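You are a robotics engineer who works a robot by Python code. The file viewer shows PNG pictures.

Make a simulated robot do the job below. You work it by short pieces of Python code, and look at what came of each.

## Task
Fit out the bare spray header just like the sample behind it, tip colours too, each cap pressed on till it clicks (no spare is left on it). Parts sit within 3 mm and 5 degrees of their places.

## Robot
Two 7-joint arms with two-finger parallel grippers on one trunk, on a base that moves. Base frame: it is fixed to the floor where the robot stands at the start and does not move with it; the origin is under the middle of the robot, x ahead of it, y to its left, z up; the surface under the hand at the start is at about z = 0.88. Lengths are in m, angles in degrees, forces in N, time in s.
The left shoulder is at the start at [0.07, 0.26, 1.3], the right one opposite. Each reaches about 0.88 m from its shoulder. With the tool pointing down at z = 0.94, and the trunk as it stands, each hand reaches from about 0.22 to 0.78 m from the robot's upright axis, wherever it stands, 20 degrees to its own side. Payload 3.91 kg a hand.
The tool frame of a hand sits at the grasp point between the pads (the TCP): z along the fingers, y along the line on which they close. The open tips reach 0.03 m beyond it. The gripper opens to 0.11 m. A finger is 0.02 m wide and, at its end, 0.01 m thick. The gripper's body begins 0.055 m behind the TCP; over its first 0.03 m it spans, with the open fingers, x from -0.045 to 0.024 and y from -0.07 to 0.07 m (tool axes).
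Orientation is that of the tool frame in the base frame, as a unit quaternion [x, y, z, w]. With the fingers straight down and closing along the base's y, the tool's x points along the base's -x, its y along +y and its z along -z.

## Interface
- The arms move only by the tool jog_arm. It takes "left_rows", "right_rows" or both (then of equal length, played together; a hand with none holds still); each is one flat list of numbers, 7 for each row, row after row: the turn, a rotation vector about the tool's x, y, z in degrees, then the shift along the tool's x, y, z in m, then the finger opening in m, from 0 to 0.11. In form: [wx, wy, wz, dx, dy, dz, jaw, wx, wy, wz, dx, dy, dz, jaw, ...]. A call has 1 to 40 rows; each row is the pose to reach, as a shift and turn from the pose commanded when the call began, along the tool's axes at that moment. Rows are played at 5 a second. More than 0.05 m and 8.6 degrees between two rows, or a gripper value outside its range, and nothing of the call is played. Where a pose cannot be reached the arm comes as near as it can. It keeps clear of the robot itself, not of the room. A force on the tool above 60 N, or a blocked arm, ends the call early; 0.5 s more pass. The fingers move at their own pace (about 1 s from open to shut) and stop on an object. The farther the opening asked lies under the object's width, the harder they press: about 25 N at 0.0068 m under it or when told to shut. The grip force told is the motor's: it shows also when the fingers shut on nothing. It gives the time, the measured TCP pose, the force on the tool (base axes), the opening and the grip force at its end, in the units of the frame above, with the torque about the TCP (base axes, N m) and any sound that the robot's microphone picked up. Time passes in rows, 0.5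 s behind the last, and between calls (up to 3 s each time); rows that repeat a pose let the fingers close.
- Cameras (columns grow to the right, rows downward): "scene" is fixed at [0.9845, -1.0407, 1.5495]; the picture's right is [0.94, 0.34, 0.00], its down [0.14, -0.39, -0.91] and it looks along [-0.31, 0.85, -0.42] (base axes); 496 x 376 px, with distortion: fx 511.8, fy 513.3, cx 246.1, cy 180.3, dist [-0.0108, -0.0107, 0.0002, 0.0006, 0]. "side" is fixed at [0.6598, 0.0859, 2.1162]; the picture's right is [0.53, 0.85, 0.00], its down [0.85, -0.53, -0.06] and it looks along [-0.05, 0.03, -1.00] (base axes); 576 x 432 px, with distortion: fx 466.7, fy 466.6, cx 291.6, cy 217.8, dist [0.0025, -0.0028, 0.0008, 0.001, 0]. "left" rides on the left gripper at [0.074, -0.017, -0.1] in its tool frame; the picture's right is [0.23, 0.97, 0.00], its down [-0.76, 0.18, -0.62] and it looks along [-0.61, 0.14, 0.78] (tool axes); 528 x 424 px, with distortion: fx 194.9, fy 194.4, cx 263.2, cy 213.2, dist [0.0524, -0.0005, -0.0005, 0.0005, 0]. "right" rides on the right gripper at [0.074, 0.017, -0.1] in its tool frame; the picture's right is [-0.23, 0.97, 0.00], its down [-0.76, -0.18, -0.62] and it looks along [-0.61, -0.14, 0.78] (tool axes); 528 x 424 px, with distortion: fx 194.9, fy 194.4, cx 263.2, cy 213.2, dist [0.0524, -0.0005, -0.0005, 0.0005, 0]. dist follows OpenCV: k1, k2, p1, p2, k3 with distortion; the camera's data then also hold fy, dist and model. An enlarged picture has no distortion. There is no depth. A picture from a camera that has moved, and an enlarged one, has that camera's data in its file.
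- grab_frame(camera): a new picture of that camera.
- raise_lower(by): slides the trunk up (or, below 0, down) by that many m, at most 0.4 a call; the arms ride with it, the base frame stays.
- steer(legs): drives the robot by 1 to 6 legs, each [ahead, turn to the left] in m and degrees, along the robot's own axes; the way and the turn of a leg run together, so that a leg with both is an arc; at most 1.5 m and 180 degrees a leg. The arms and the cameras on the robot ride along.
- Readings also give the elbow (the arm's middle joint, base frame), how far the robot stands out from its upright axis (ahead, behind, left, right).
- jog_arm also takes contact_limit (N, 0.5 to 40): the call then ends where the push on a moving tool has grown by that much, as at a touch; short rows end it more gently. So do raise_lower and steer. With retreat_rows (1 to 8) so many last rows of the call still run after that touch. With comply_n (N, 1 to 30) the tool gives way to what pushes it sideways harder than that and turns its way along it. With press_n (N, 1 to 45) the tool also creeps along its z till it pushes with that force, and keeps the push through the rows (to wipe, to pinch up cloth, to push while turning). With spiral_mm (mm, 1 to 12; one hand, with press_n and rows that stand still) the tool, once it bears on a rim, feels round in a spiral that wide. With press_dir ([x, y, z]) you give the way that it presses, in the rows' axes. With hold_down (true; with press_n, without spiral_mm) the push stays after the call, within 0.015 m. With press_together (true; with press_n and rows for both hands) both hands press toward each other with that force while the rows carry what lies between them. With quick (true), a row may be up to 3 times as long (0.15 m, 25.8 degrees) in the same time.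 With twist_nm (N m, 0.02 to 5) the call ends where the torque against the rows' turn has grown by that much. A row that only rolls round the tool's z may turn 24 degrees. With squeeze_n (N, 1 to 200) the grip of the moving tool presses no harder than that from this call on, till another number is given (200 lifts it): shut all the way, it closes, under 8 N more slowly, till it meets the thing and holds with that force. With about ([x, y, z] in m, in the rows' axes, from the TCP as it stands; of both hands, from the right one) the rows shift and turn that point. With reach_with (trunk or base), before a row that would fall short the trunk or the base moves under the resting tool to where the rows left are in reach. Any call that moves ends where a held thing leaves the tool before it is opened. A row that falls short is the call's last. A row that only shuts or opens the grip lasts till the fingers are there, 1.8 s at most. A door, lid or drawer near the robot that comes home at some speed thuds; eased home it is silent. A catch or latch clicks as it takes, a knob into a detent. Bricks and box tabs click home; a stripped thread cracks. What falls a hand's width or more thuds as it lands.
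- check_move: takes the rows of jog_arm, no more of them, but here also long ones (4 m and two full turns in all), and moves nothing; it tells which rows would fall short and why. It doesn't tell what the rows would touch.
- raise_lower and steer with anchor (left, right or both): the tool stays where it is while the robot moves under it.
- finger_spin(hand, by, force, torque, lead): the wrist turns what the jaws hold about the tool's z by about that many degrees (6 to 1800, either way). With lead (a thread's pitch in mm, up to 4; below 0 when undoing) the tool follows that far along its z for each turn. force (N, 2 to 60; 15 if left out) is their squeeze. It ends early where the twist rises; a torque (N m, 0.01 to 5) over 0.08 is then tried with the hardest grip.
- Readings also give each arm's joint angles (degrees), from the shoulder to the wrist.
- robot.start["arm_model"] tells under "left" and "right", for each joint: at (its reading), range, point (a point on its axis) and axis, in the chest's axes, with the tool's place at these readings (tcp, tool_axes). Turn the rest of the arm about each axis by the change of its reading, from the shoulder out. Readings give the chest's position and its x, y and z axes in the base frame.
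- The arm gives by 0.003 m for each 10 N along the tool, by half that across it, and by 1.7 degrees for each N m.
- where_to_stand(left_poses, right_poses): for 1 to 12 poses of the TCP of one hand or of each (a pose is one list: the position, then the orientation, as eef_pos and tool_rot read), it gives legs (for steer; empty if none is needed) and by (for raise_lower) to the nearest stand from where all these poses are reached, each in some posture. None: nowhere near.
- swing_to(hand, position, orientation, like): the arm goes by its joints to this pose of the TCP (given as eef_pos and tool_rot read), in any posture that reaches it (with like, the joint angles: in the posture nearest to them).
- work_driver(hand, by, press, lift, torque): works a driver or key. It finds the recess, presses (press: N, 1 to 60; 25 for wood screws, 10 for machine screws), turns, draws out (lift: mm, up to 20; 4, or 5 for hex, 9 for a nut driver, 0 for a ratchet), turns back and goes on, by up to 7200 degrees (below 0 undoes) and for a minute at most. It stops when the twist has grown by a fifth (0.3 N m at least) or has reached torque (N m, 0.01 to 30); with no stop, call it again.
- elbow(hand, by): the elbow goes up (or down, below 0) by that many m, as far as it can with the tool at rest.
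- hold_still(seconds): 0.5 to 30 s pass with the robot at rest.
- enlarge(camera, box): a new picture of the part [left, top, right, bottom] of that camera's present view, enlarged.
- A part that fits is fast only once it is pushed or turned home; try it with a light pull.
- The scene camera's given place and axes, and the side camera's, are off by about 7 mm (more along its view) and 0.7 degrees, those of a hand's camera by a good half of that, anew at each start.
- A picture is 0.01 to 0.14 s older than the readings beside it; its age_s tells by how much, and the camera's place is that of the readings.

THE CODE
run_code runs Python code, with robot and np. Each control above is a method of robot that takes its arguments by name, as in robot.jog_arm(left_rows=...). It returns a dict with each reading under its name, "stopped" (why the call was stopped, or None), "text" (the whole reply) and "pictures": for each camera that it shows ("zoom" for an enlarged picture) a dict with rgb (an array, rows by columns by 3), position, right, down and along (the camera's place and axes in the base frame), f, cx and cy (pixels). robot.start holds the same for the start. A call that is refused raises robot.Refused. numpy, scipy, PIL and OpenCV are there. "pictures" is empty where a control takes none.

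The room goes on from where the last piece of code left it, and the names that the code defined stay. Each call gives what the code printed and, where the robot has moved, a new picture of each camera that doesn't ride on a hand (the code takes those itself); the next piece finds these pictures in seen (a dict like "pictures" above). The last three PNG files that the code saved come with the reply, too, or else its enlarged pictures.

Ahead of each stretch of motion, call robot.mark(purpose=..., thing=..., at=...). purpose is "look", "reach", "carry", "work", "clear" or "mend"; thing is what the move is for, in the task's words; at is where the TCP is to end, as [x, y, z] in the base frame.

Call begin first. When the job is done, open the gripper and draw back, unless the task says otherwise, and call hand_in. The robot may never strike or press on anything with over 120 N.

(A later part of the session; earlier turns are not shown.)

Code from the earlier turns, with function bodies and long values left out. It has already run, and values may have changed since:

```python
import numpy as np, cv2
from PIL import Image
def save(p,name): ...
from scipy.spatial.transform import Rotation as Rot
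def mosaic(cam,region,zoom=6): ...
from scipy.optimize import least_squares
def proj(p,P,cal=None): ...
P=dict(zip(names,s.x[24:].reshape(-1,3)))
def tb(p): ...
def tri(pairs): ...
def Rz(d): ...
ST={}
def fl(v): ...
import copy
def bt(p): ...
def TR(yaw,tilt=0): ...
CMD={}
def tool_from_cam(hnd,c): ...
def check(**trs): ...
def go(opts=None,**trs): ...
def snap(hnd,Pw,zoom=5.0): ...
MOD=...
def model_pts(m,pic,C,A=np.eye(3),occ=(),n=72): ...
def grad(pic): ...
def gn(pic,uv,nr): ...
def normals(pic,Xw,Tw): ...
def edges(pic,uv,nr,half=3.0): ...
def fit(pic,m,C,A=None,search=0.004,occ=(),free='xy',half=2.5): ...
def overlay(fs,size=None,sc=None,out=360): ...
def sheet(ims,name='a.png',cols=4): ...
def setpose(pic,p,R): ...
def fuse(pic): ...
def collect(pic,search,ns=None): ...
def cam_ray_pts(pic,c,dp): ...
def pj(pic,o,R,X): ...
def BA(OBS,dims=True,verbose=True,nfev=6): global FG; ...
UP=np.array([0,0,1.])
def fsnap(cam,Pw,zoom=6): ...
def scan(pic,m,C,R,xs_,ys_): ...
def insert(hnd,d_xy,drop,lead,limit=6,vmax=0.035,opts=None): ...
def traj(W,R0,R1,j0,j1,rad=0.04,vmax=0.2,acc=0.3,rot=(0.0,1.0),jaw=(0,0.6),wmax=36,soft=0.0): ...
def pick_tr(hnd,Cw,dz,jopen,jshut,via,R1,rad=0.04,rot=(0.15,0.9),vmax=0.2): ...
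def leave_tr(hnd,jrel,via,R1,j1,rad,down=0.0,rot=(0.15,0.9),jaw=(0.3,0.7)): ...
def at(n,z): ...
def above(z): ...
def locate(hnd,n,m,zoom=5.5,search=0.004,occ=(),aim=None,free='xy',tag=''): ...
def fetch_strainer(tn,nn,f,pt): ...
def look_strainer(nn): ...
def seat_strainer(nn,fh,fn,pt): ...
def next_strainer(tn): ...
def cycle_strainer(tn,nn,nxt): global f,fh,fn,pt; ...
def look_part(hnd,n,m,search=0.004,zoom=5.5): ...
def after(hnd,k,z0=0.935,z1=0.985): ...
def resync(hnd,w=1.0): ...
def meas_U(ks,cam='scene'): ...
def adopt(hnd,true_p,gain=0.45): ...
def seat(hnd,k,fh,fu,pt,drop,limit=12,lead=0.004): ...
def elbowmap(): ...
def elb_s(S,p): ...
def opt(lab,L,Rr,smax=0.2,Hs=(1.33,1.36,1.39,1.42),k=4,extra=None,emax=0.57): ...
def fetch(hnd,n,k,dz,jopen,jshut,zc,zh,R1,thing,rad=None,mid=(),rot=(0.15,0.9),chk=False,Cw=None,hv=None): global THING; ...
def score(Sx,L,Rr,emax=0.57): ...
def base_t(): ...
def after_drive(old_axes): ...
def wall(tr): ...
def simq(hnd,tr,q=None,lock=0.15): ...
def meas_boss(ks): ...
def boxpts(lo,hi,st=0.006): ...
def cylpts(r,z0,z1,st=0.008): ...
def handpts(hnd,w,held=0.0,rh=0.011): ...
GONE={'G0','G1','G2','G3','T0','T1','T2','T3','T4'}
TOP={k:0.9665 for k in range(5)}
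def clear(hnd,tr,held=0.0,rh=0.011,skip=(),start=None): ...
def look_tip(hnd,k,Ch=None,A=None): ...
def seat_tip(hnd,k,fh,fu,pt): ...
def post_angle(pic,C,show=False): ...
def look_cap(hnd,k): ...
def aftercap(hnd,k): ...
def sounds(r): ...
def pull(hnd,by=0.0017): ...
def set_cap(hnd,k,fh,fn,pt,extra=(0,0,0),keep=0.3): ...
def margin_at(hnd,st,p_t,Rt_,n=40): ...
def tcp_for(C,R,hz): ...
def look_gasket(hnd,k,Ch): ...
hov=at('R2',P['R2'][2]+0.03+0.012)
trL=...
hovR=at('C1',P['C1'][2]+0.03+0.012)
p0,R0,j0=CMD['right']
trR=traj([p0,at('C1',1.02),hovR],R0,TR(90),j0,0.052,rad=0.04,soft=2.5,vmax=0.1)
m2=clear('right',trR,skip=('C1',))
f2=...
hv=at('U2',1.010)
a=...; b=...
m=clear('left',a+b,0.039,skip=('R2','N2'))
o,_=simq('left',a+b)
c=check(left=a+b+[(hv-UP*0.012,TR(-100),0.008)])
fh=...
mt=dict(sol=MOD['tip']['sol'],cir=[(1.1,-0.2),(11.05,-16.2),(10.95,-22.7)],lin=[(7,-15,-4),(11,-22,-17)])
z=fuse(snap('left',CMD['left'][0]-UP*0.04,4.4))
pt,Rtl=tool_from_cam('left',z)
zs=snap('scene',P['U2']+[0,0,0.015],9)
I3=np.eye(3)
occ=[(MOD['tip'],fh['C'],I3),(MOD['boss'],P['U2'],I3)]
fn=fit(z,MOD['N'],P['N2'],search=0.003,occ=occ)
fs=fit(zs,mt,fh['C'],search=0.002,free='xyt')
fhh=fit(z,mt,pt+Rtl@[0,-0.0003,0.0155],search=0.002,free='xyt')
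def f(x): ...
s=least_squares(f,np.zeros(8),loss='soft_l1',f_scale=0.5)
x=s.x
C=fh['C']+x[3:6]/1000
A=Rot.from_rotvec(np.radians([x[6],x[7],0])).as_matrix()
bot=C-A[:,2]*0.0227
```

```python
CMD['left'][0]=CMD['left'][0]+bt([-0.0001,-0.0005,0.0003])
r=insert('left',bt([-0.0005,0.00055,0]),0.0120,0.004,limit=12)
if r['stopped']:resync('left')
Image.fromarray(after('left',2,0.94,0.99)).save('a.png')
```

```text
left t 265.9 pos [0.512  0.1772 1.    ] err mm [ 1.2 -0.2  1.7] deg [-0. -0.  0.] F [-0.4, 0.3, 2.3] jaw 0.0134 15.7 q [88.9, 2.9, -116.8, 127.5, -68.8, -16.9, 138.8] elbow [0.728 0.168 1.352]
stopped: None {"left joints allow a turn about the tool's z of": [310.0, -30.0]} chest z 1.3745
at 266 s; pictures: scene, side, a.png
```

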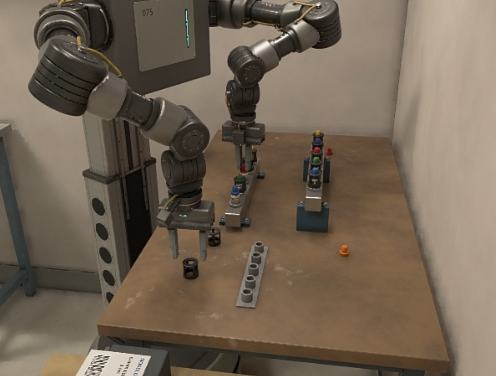

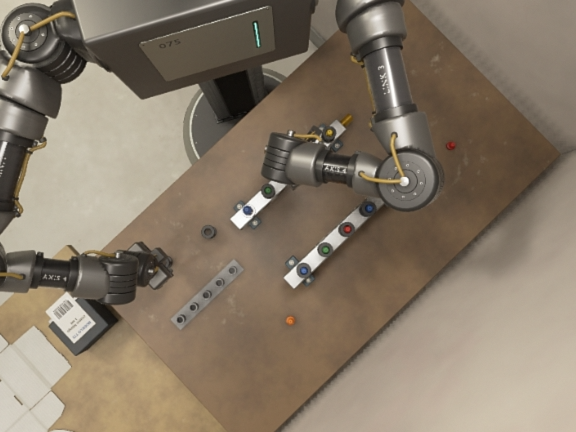

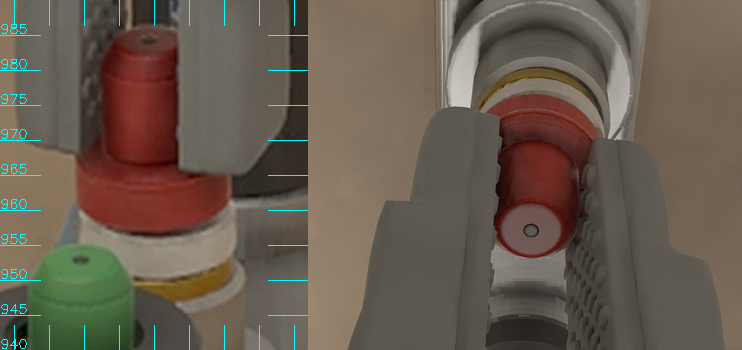

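```python
TOP[2]=0.984
f,f2,pt=look_part('right','C1',MOD['C'],search=0.005,zoom=3.6);pa=post_angle(f['pic'],f['C']);print(pa)
adopt('right',P['C1']-((f['C']+f2['C'])/2-pt),0.75)
a0,s0,ps0=base_t();parkL=bt(np.array([a0,s0,0])+Rz(ps0)@np.array([0.48,0.32,1.15]))
p0,R0,j0=CMD['left']
trL=[(p0,R0,0.028)]+traj([p0,np.r_[p0[:2],1.07]+bt([0.004,0,0]),bt([0.66,0.12,1.135]),parkL],R0,R0,0.028,0.07,rad=[(0.03,0.04),0.06],jaw=(0.4,1))
hv=at('N0',1.011)
a,b=pick_tr('right',P['C1'],-0.0019,0.05,0.022,[above(1.05),np.r_[hv[:2],1.06],hv],TR(90),rad=[(0.09,0.08),(0.05,0.03)])
bb=[(p,R,0.034) for p,R,j in a[-1:]+b]
m=min(clear('right',a[:-1]+bb,0.034,0.0175,skip=('C1','N0')),clear('left',trL,skip=('N2',)));wall(trL);c=check(left=trL,right=a+b)
if m>0.012 and f['q']>0.75 and abs(pa[0]-45)<4 and 'every row' in c['text']:
    THING='cap';robot.mark(purpose='carry',thing=THING,at=fl(hv));go(left=trL,right=a+b);GONE.add('C1')
    fh,fh2,fn,pt=look_cap('right',0)
```

```text
0.89 178 [-0.7909 -0.2302 42.0177] tool-cmd [-0.3036 -1.0375  0.0118]
0.89 178 [-0.4462 -0.1693 41.2799] tool-cmd [-0.2418 -0.6884 -0.7238]
(44, 3.0)
clear mm {'sample': (130, 27), 'header': (35, 26), 'parts': (92, 6), 'back': (398, 24), 'leftwall': (676, 24)}
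clear mm {'sample': (62, 9), 'header': (36, 0), 'parts': (232, 0), 'back': (145, 15), 'leftwall': (353, 15)}
elbow s max 0.444 camera s max 0.316 camera a max 0.791
check {'left': 16, 'right': 28} every row is in reach
left t 271.9 pos [0.7309 0.3698 1.1503] err mm [0.  0.5 0.3] deg [ 0.4  0.2 -0.3] F [0.1, -0.6, 0.6] jaw 0.0704 0.1 q [115.3, 42.9, -121.3, 113.6, -70.7, 11.5, 84.3] elbow [0.747 0.437 1.487]
right t 271.9 pos [0.5397 0.0408 1.0106] err mm [-0.3 -0.2 -0.4] deg [-0.  -0.   0.2] F [-0.4, 0.5, 0.2] jaw 0.0332 24.6 q [91.3, 3.0, -114.0, 114.2, -67.5, -8.3, 82.2] elbow [ 0.505 -0.278  1.371]
stopped: None {"left joints allow a turn about the tool's z of": [260.0, -90.0], "right joints allow a turn about the tool's z of": [90.0, -260.0]} chest z 1.3744
held 0.81 153 [-0.3502  0.0135 -1.9002] [0. 0.]
held zt 0.86 153 [-0.1156  0.1049 -2.2798] [-0.1  0.2]
port 0.75 81 [ 1.1878  0.3458 58.9483] [0. 0.]
tool-cmd [ 0.4363  1.2249 -0.2181] offset [ -0.4251  -1.5763 -60.8469]
at 272 s; pictures: scene, side, a.png
```

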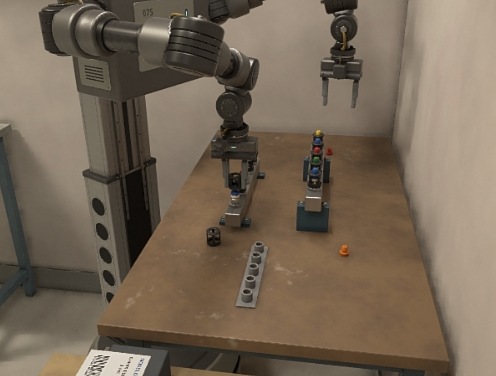

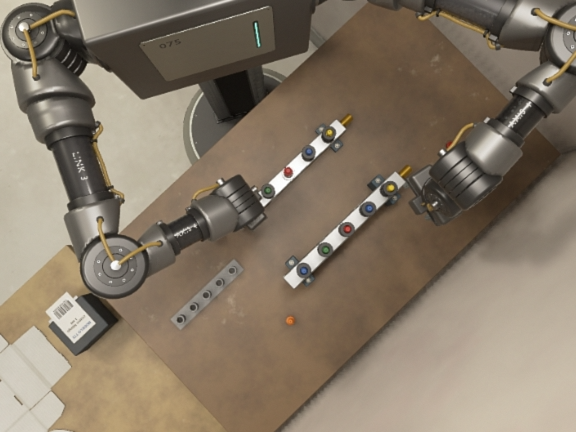

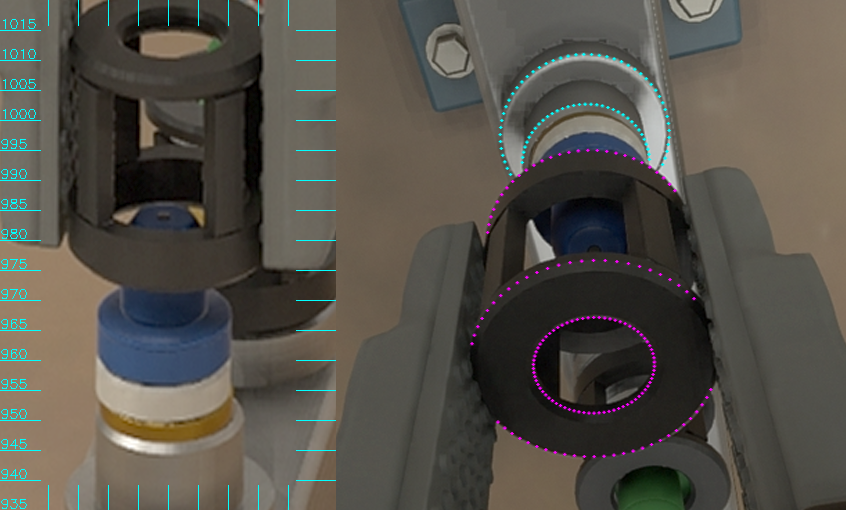

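```python
print(set_cap('right',0,fh,fn,pt,(-0.0001,0,0),keep=0.2))
```

```text
right t 274.2 pos [0.5405 0.0389 0.9718] err mm [ 0.5 -1.6  0.9] deg [ 0.3 -0.2  0.2] F [1.6, 2.7, 2.9] jaw 0.0332 24.4 q [86.5, 3.2, -116.6, 110.5, -65.5, -12.7, 78.4] elbow [ 0.501 -0.28   1.338]
stopped: None {"right joints allow a turn about the tool's z of": [90.0, -260.0]} chest z 1.3743
right t 275.3 pos [0.5402 0.041  0.9704] err mm [0.2 0.5 7.5] deg [ 0.2 -0.1  0.2] F [3.6, 3.3, 19.2] jaw 0.033 24.7 q [86.2, 3.1, -116.6, 109.9, -65.5, -12.5, 78.0] elbow [ 0.499 -0.28   1.334]
stopped: None {"right joints allow a turn about the tool's z of": [100.0, -260.0], 'heard': 'snap'} chest z 1.3755
right t 276.2 pos [0.5402 0.041  0.9704] err mm [ 0.2  0.5 -1.1] deg [ 0.2 -0.1  0. ] F [2.2, 4.9, -5.3] jaw 0.033 25.0 q [86.3, 3.1, -116.5, 110.4, -65.7, -12.7, 78.5] elbow [ 0.499 -0.28   1.334]
stopped: None {"right joints allow a turn about the tool's z of": [90.0, -260.0]} chest z 1.3741
[]
cap in hand 0.78 [-0.1777 -0.0441 -2.1933] top z 0.9732208871996579
True
at 276 s; pictures: scene, side, a.png
```

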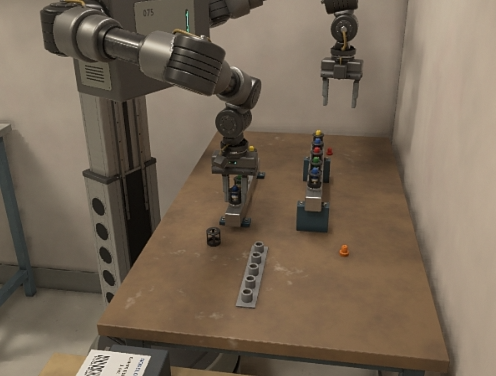

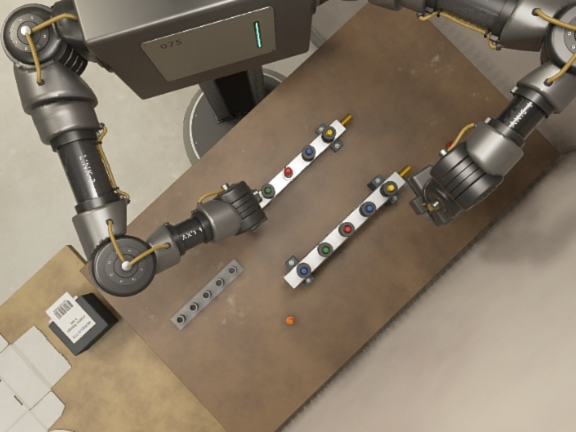

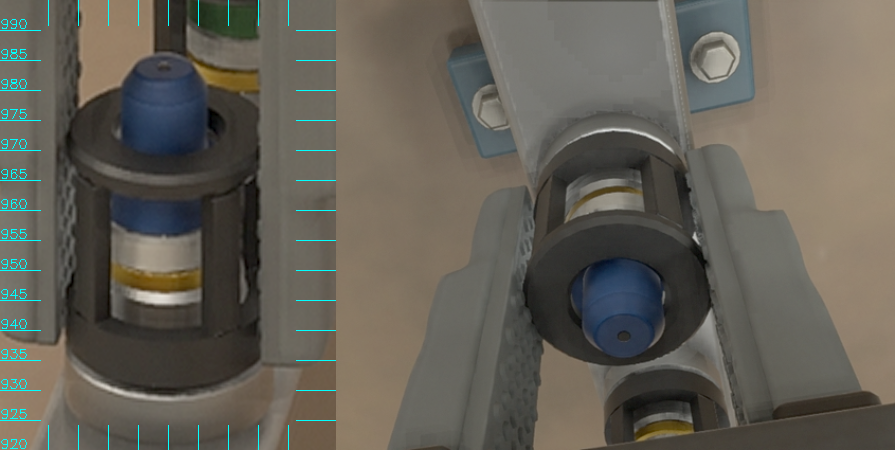

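```python
hov=at('C0',P['C0'][2]+0.03+0.012)
tr=leave_tr('right',0.048,[above(1.04),at('C0',1.03),hov],TR(70),0.052,[(0.018,0.03),(0.05,0.045)])
m=clear('right',tr+[(hov-UP*0.044,TR(70),0.05)],skip=('N0','C0'))
hv=at('N2',1.011)
CM=copy.deepcopy(CMD['right']);CMD['right']=list(tr[-1])
a,b=pick_tr('right',P['C0'],-0.0019,0.05,0.022,[above(1.05),np.r_[hv[:2],1.055],hv],TR(100),rad=[(0.06,0.05),(0.05,0.027)]);CMD['right']=CM
c=check(right=tr+(a+b)[::2]+[(hv,TR(100),0.02),(hv-UP*0.048,TR(100),0.02)])
if m>0.008 and 'every row' in c['text']:
    robot.mark(purpose='reach',thing='cap',at=fl(hov));r=go(right=tr)
    f,f2,pt=look_part('right','C0',MOD['C'],search=0.005,zoom=3.6);print(post_angle(f['pic'],f['C']))
    sheet([overlay(f,out=260)])
```

```text
clear mm {'sample': (118, 0), 'header': (9, 0), 'parts': (251, 16), 'back': (398, 3), 'leftwall': (676, 3)}
check {'right': 32} every row is in reach
right t 281.1 pos [ 0.5262 -0.0795  0.9584] err mm [-2.1 -2.5  0.8] deg [ 0.3 -0.   0.1] F [-0.4, 0.8, 0.1] jaw 0.052 0.0 q [84.0, 22.2, -117.8, 114.8, -64.1, -17.3, 82.9] elbow [ 0.424 -0.382  1.327]
stopped: None {"right joints allow a turn about the tool's z of": [90.0, -260.0]} chest z 1.3786
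0.95 178 [-1.6936 -1.2198 42.4005] tool-cmd [-1.719  -1.4149  0.3934]
0.94 178 [-1.4844 -1.1855 41.9752] tool-cmd [-1.6155 -1.2275 -0.0308]
(16, 3.6)
at 281 s; pictures: scene, side, a.png
```

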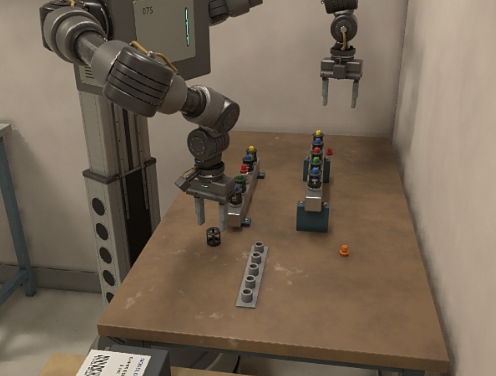

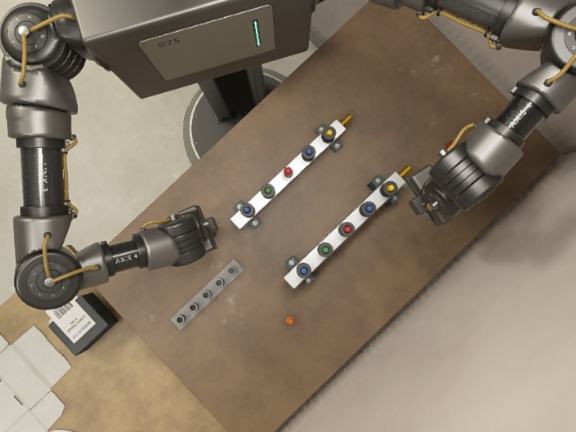

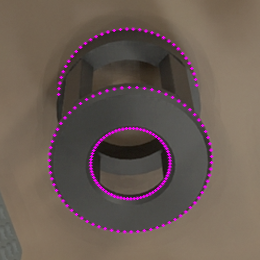

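```python
adopt('right',P['C0']-((f['C']+f2['C'])/2-pt),0.7)
a,b=pick_tr('right',P['C0'],-0.0019,0.05,0.022,[above(1.055),np.r_[hv[:2],1.058],hv],TR(99.5),rad=[(0.06,0.045),(0.045,0.028)])
bb=[(p,R,0.034) for p,R,j in a[-1:]+b]
m=clear('right',a[:-1]+bb,0.034,0.0175,skip=('C0','N2'));c=check(right=a+b+[(hv-UP*0.048,TR(99.5),0.022)])
if m>0.012 and 'every row' in c['text']:
    THING='cap';robot.mark(purpose='carry',thing=THING,at=fl(hv));go(right=a+b);GONE.add('C0')
    fh,fh2,fn,pt=look_cap('right',2)
```

```text
clear mm {'sample': (128, 26), 'header': (35, 25), 'parts': (251, 6), 'back': (398, 23), 'leftwall': (536, 23)}
check {'right': 28} every row is in reach
right t 287.6 pos [0.5118 0.177  1.0119] err mm [-0.1 -0.8  0.9] deg [-0.1  0.1 -0.1] F [0.0, -0.2, 0.9] jaw 0.0338 25.2 q [90.0, -17.9, -112.5, 104.4, -68.2, -5.4, 85.0] elbow [ 0.537 -0.145  1.369]
stopped: None {"right joints allow a turn about the tool's z of": [90.0, -260.0]} chest z 1.3799
held 0.81 156 [-0.6519  0.131  -1.9008] [0. 0.]
held zt 0.87 156 [-1.1078  0.0548 -1.2419] [-0.2  0.3]
port 0.76 72 [-2.2762  0.223  59.7221] [0. 0.]
tool-cmd [ 0.5935 -2.1288  0.5993] offset [ -0.3584   1.5043 -61.625 ]
at 288 s; pictures: scene, side, a.png
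```

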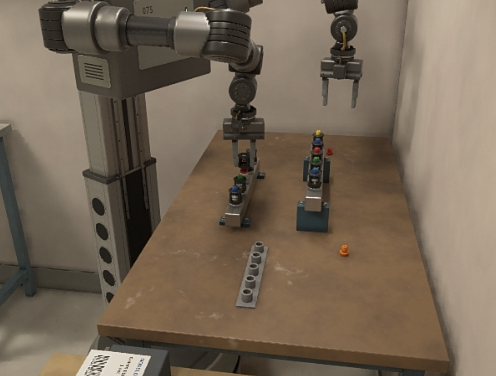

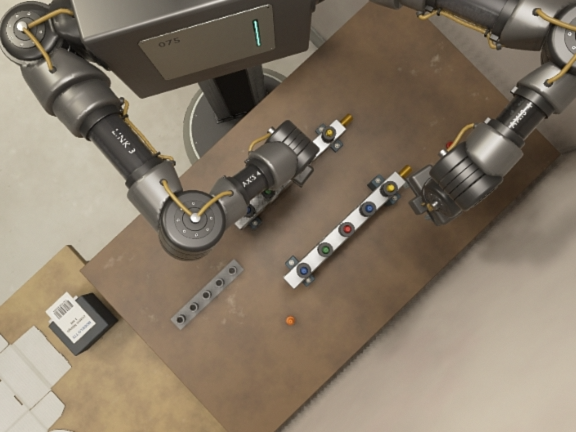

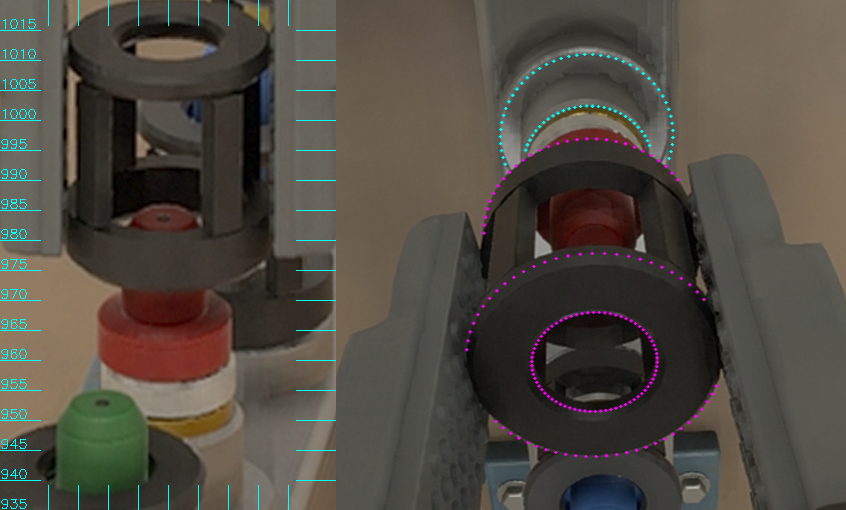

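```python
fh['C']=fh['C']+bt([0,0.0002,-0.0004])
print(set_cap('right',2,fh,fn,pt,(0,0,0),keep=0.2))
```

```text
right t 289.9 pos [0.5114 0.1772 0.9814] err mm [-0.9 -0.  10. ] deg [-0.2 -0.1 -0.3] F [0.0, 0.0, 0.5] jaw 0.0338 25.2 q [86.4, -18.6, -115.5, 101.2, -66.9, -8.2, 82.8] elbow [ 0.538 -0.14   1.344]
stopped: stopped in row 7 (right hand): the force on the tool changed by as much as was asked; the commanded pose now lies on the row's line, as far along as the tool got {"right joints allow a turn about the tool's z of": [90.0, -260.0], 'stopped in row 7 (right hand)': "the force on the tool changed by as much as was asked; the commanded pose now lies on the row's line, as far along as the tool got"} chest z 1.3786
cap in hand 0.85 [-0.6831  0.0891 -1.7034] top z 0.9836529720497704
False
at 290 s; pictures: scene, side, a.png
```

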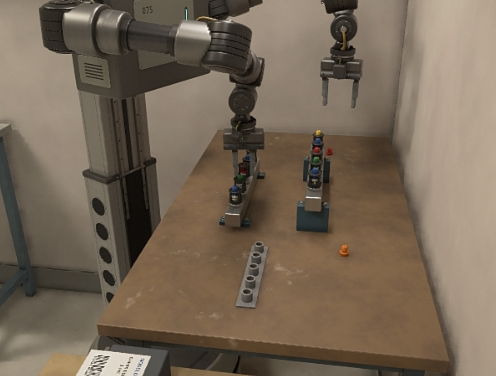

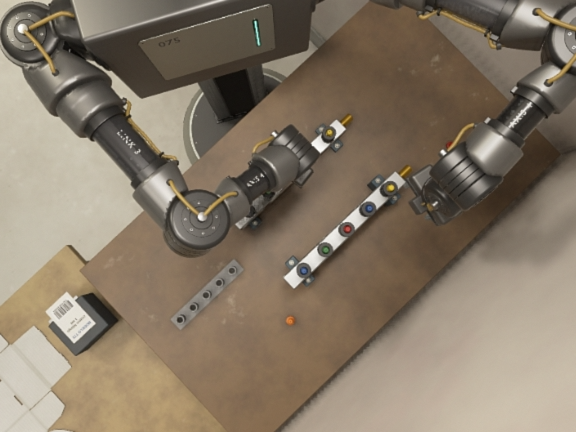

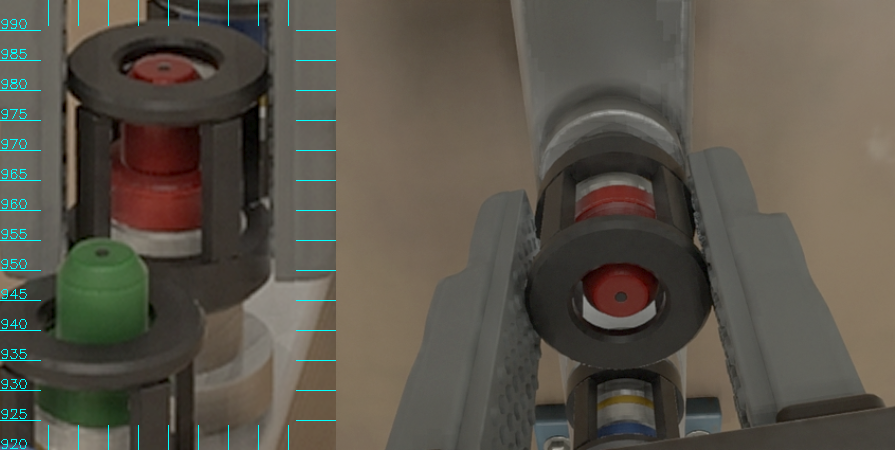

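```python
z=fuse(snap('right',CMD['right'][0]-UP*0.026,3.2));pt,Rtl=tool_from_cam('right',z);I3=np.eye(3)
fh=fit(z,MOD['C'],pt+Rtl@[-0.0007,0.0001,-0.0016],search=0.001);occ=[(dict(sol=[(17.2,-34.5,0,0)]),fh['C'],I3)]
mc=dict(sol=MOD['N']['sol'],cir=[(17.26,-13.71),(17.26,-21)],lin=[])
fn=fit(z,mc,P['N2'],search=0.002,occ=occ)
ft=fit(z,dict(sol=MOD['tip']['sol'],cir=[(1.1,-0.2)],lin=[]),np.r_[P['N2'][:2],0.9838],search=0.003,occ=[(MOD['C'],fh['C'],I3)])
print('cap',fh['q'],tb(fh['C'])*1000,'port',fn['q'],fn['n'],tb(fn['C'])*1000,'tip',ft and tb(ft['C'])*1000)
zs=snap('scene',P['N2']+[0,0,0.015],9);zs.pop('st');fs=fit(zs,dict(sol=MOD['C']['sol'],cir=MOD['C']['cir'][:2],lin=[]),fh['C'],search=0.002);print('scene cap',fs['q'],tb(fs['C']-P['N2'])*1000)
print(ST['right_wrist_force'],r['right_ft_torque'])
sheet([overlay([fh,fn,ft],out=520),overlay(fs,out=520)])
```

```text
cap 0.8525641025641025 [536.7916  72.6132 983.5494] port 0.6721311475409836 61 [536.7684  72.5034 951.8743] tip [536.3078  71.1189 983.8   ]
scene cap 0.9027777777777778 [-0.5532  3.1968 31.6751]
[0.0, 0.0, 0.5] [-0.03, 0.03, -0.01]
at 290 s; pictures: a.png
```

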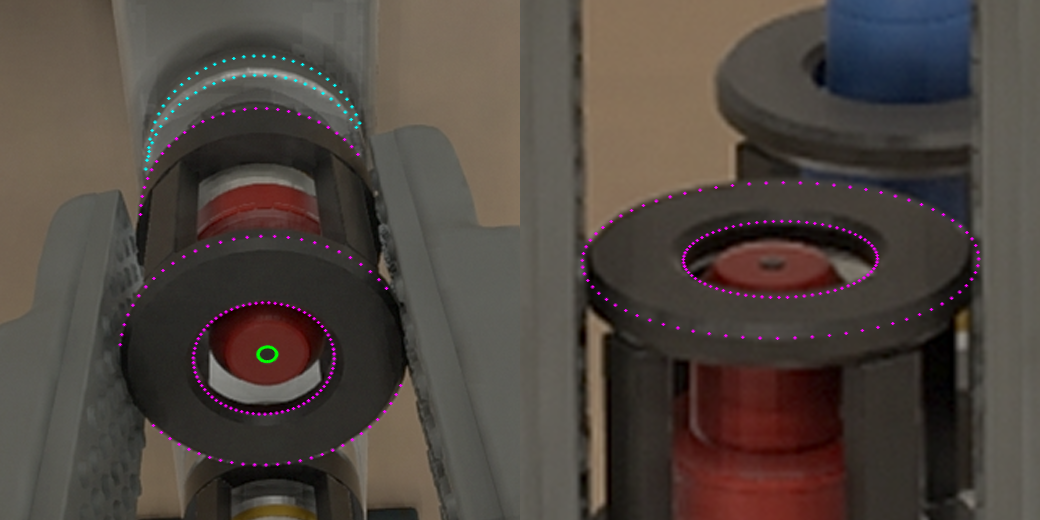

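```python
p0,R0,j=CMD['right'];d=bt([0.0002,-0.0010,0])
tr=[(p0+d-UP*k,R0,j) for k in (0.0005,0.004,0.008,0.0106)]
robot.mark(purpose='carry',thing='cap',at=fl(tr[-1][0]))
r=go(opts=dict(contact_limit=12),right=tr)
if r['stopped']:resync('right')
Image.fromarray(aftercap('right',2)).save('a.png')
```

```text
right t 291.0 pos [0.5126 0.1757 0.9722] err mm [ 0.5 -1.6  0.8] deg [ 0.3 -0.1 -0.1] F [-0.9, 0.0, 3.7] jaw 0.0338 24.9 q [85.1, -18.2, -116.4, 100.4, -66.0, -9.0, 81.6] elbow [ 0.535 -0.143  1.338]
stopped: None {"right joints allow a turn about the tool's z of": [90.0, -250.0]} chest z 1.3787
cap in hand 0.73 [-1.1778 -0.0334 -1.1253] top z 0.9745956376838885
at 291 s; pictures: scene, side, a.png
```

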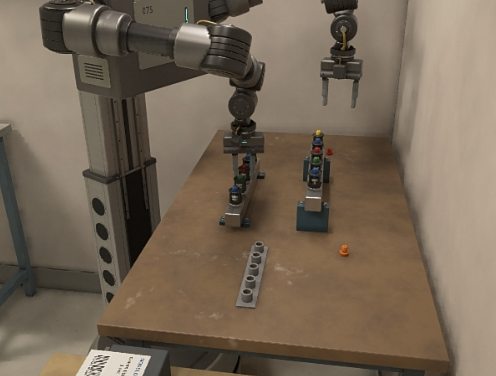

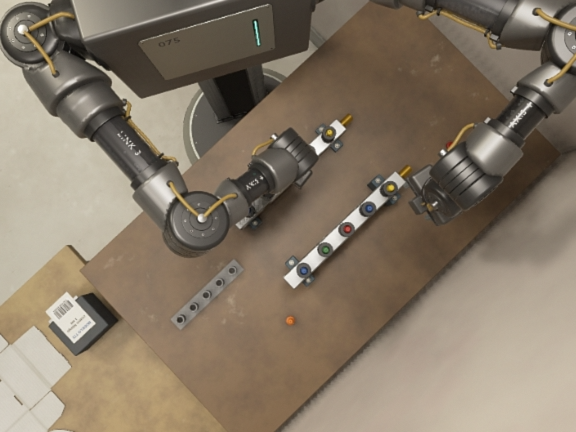

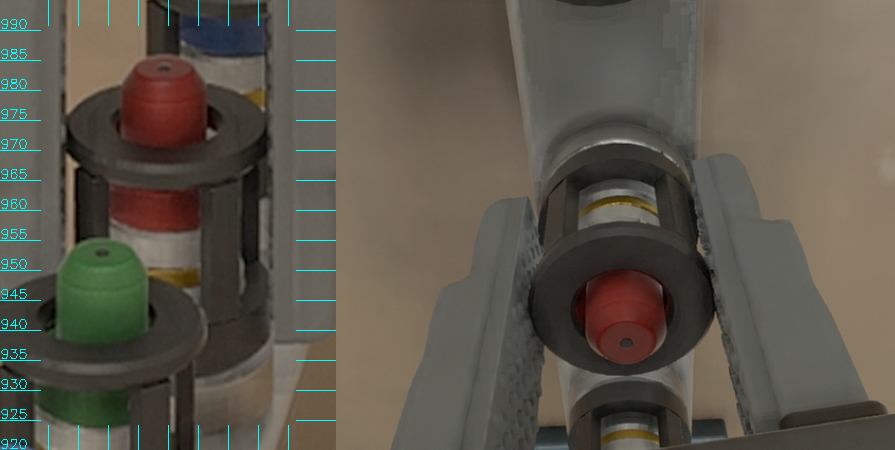

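```python
p0,R0,j=CMD['right']
tr=[(p0-UP*u,R0,j) for u in(0.002,0.0045,0.007,0.008)]
robot.mark(purpose='work',thing='cap (press on till it clicks)',at=fl(tr[-1][0]))
r=go(opts=dict(contact_limit=32),right=tr)
if 'snap' in str(r.get('heard','')) and not r['stopped']:r=pull('right',0.002)
Image.fromarray(aftercap('right',2)).save('a.png')
```

```text
right t 292.2 pos [0.512  0.1772 0.9717] err mm [-0.1 -0.1  8.3] deg [ 0.2 -0.1 -0.1] F [1.0, -1.7, 20.6] jaw 0.0338 25.2 q [84.5, -18.0, -115.7, 100.1, -66.9, -9.3, 81.2] elbow [ 0.536 -0.146  1.333]
stopped: None {"right joints allow a turn about the tool's z of": [90.0, -250.0], 'heard': 'snap'} chest z 1.379
right t 292.9 pos [0.5121 0.1772 0.9717] err mm [ 0.  -0.1 -0.7] deg [ 0.2 -0.1 -0.1] F [0.8, 0.0, -3.0] jaw 0.0338 24.9 q [84.6, -17.9, -115.6, 100.4, -67.0, -9.4, 81.4] elbow [ 0.536 -0.146  1.333]
stopped: None {"right joints allow a turn about the tool's z of": [90.0, -250.0]} chest z 1.3784
[]
cap in hand 0.75 [-1.1879 -0.0073 -1.16  ] top z 0.9728139338908639
at 293 s; pictures: scene, side, a.png
```

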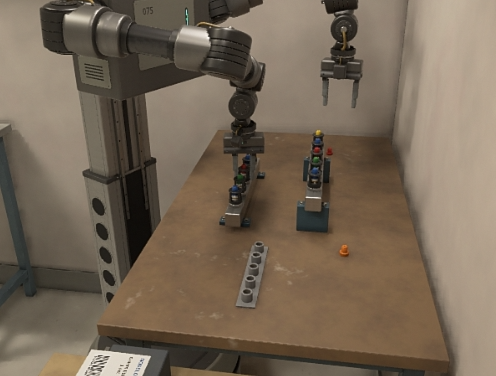

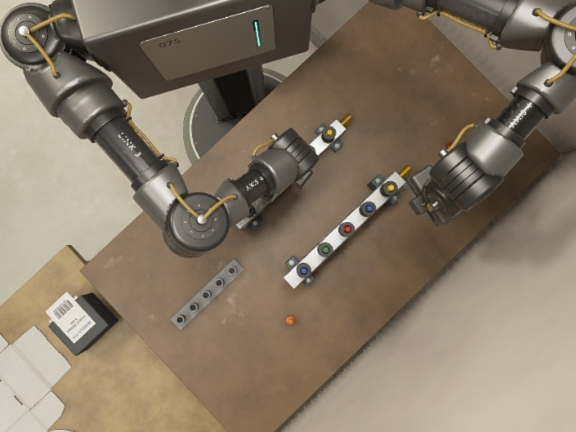

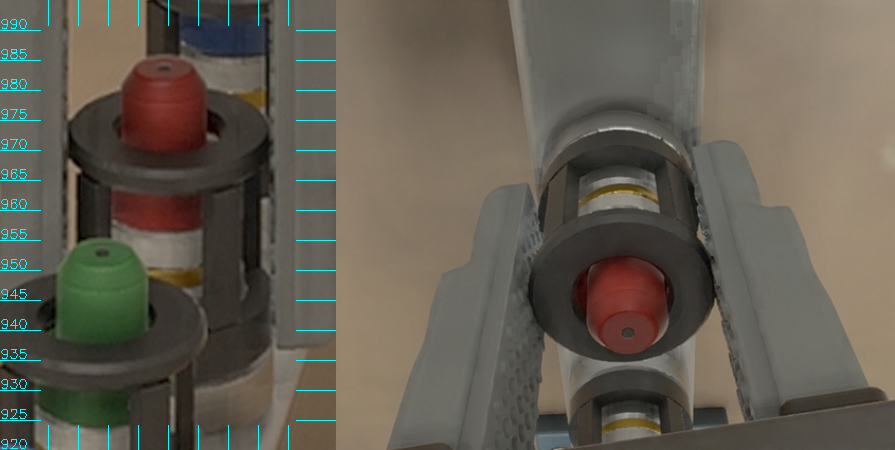

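```python
a0,s0,ps0=base_t();parkR=bt(np.array([a0,s0,0])+Rz(ps0)@np.array([0.41,-0.33,1.12]))
p0,R0,j0=CMD['right']
trR=[(p0,R0,0.048)]+traj([p0,np.r_[p0[:2],1.06],bt([0.52,-0.12,1.09]),parkR],R0,R0,0.048,0.08,rad=[(0.033,0.05),0.08],jaw=(0.3,1))
m=clear('right',trR,skip=('N2',));c=check(right=trR)
if m>0.008 and 'every row' in c['text']:
    robot.mark(purpose='clear',thing='cap',at=fl(parkR));go(right=trR)
    F1=mosaic('scene',[215,120,345,235]);F2=mosaic('side',[205,100,440,310])
    hole=dict(sol=MOD['tip']['sol'],cir=[(1.1,-0.2)],lin=[(7,-9,-4.5)]);ring=dict(sol=MOD['C']['sol'],cir=MOD['C']['cir'][:2],lin=[])
    def both(m,C,occ=()):
        pr=[]
        for pc in(F1,F2):
            q=fit(pc,m,C,search=0.002,occ=occ);pr.append((pc,proj(pc,q['C'])))
        return tri(pr)[0]
    for k in range(5):
        N=P['N%d'%k];t=both(hole,N+[0,0,0.0318]);cp=both(ring,N+[0,0,0.021],[(MOD['tip'],t,np.eye(3))])
        S_=P['S%d'%k];ts=both(hole,S_);cs=both(ring,S_-[0,0,0.0112],[(MOD['tip'],ts,np.eye(3))])
        print(k,'tip',np.round(tb(t-N)*1000,1),'cap',np.round(tb(cp-N)*1000,1),'| sample less 60 mm: tip z %.1f cap z %.1f'%((ts[2]-N[2])*1000-60,(cs[2]-N[2])*1000-60),'posts',post_angle(F1,cp))
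    save(F1,'a.png');im=Image.fromarray(F2['rgb']);im.resize((im.width*2//3,im.height*2//3),Image.LANCZOS).save('b.png')
```

```text
clear mm {'sample': (124, 0), 'header': (10, 0), 'parts': (301, 10), 'back': (398, 0), 'leftwall': (536, 0)}
check {'right': 19} every row is in reach
right t 297.6 pos [ 0.4891 -0.2396  1.1179] err mm [-0.6 -1.2 -2.1] deg [0.  0.  0.1] F [0.2, -0.7, -0.2] jaw 0.0798 0.0 q [110.3, 50.8, -119.1, 129.2, -71.9, 1.7, 39.1] elbow [ 0.256 -0.474  1.457]
stopped: None {"right joints allow a turn about the tool's z of": [130.0, -210.0]} chest z 1.3821
0 tip [-0.8 -0.2 32.3] cap [-0.  -0.  21.9] | sample less 60 mm: tip z 32.5 cap z 21.9 posts (46, 3.9)
1 tip [ 0.8  0.8 32.1] cap [-0.4  0.2 22. ] | sample less 60 mm: tip z 32.5 cap z 21.6 posts (69, 3.3)
2 tip [-0.8 -0.4 32.2] cap [ 0.   1.  21.4] | sample less 60 mm: tip z 32.4 cap z 21.5 posts (18, 3.0)
3 tip [-0.   0.  32.1] cap [-0.2  0.9 21.6] | sample less 60 mm: tip z 32.3 cap z 21.4 posts (68, 3.1)
4 tip [-0.  -0.3 32.2] cap [-0.1  0.2 21.7] | sample less 60 mm: tip z 32.3 cap z 21.6 posts (77, 3.0)
at 298 s; pictures: scene, side, a.png, b.png
```

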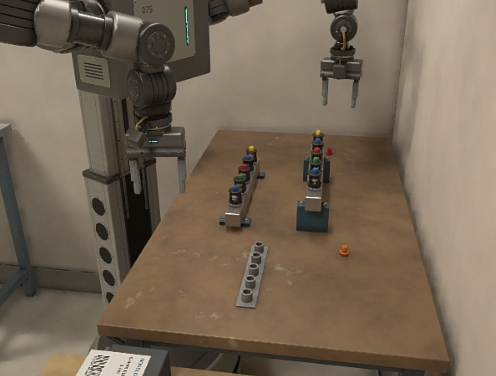

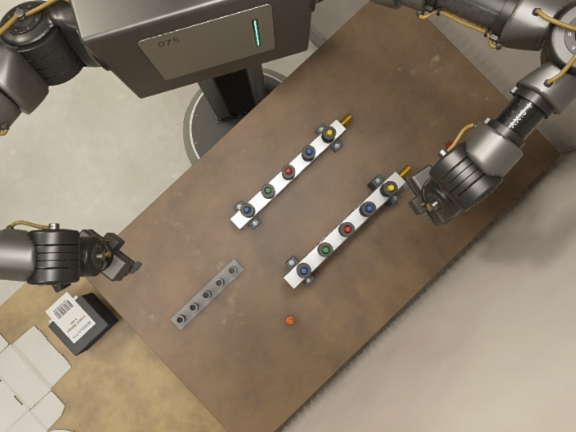

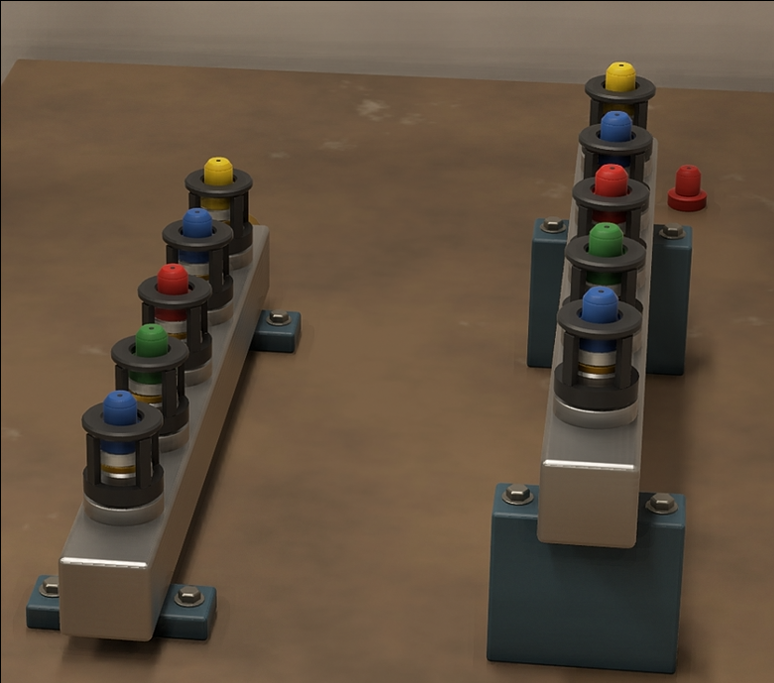

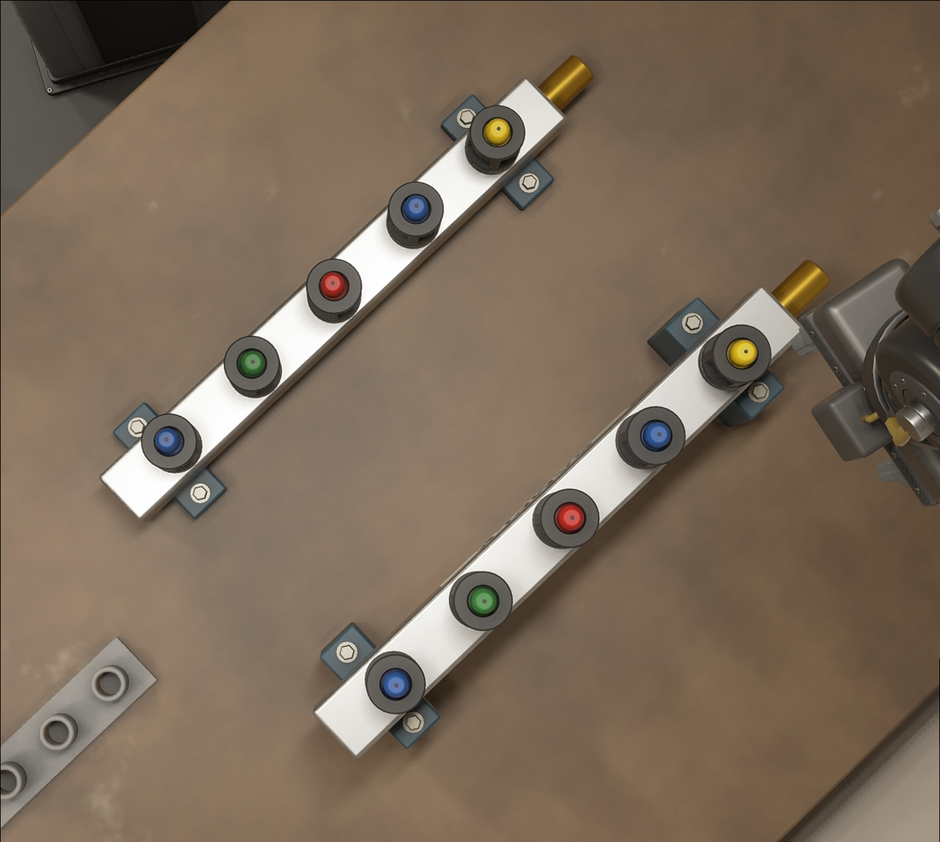

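Request:
hand_in()

```text
Handed in.
```

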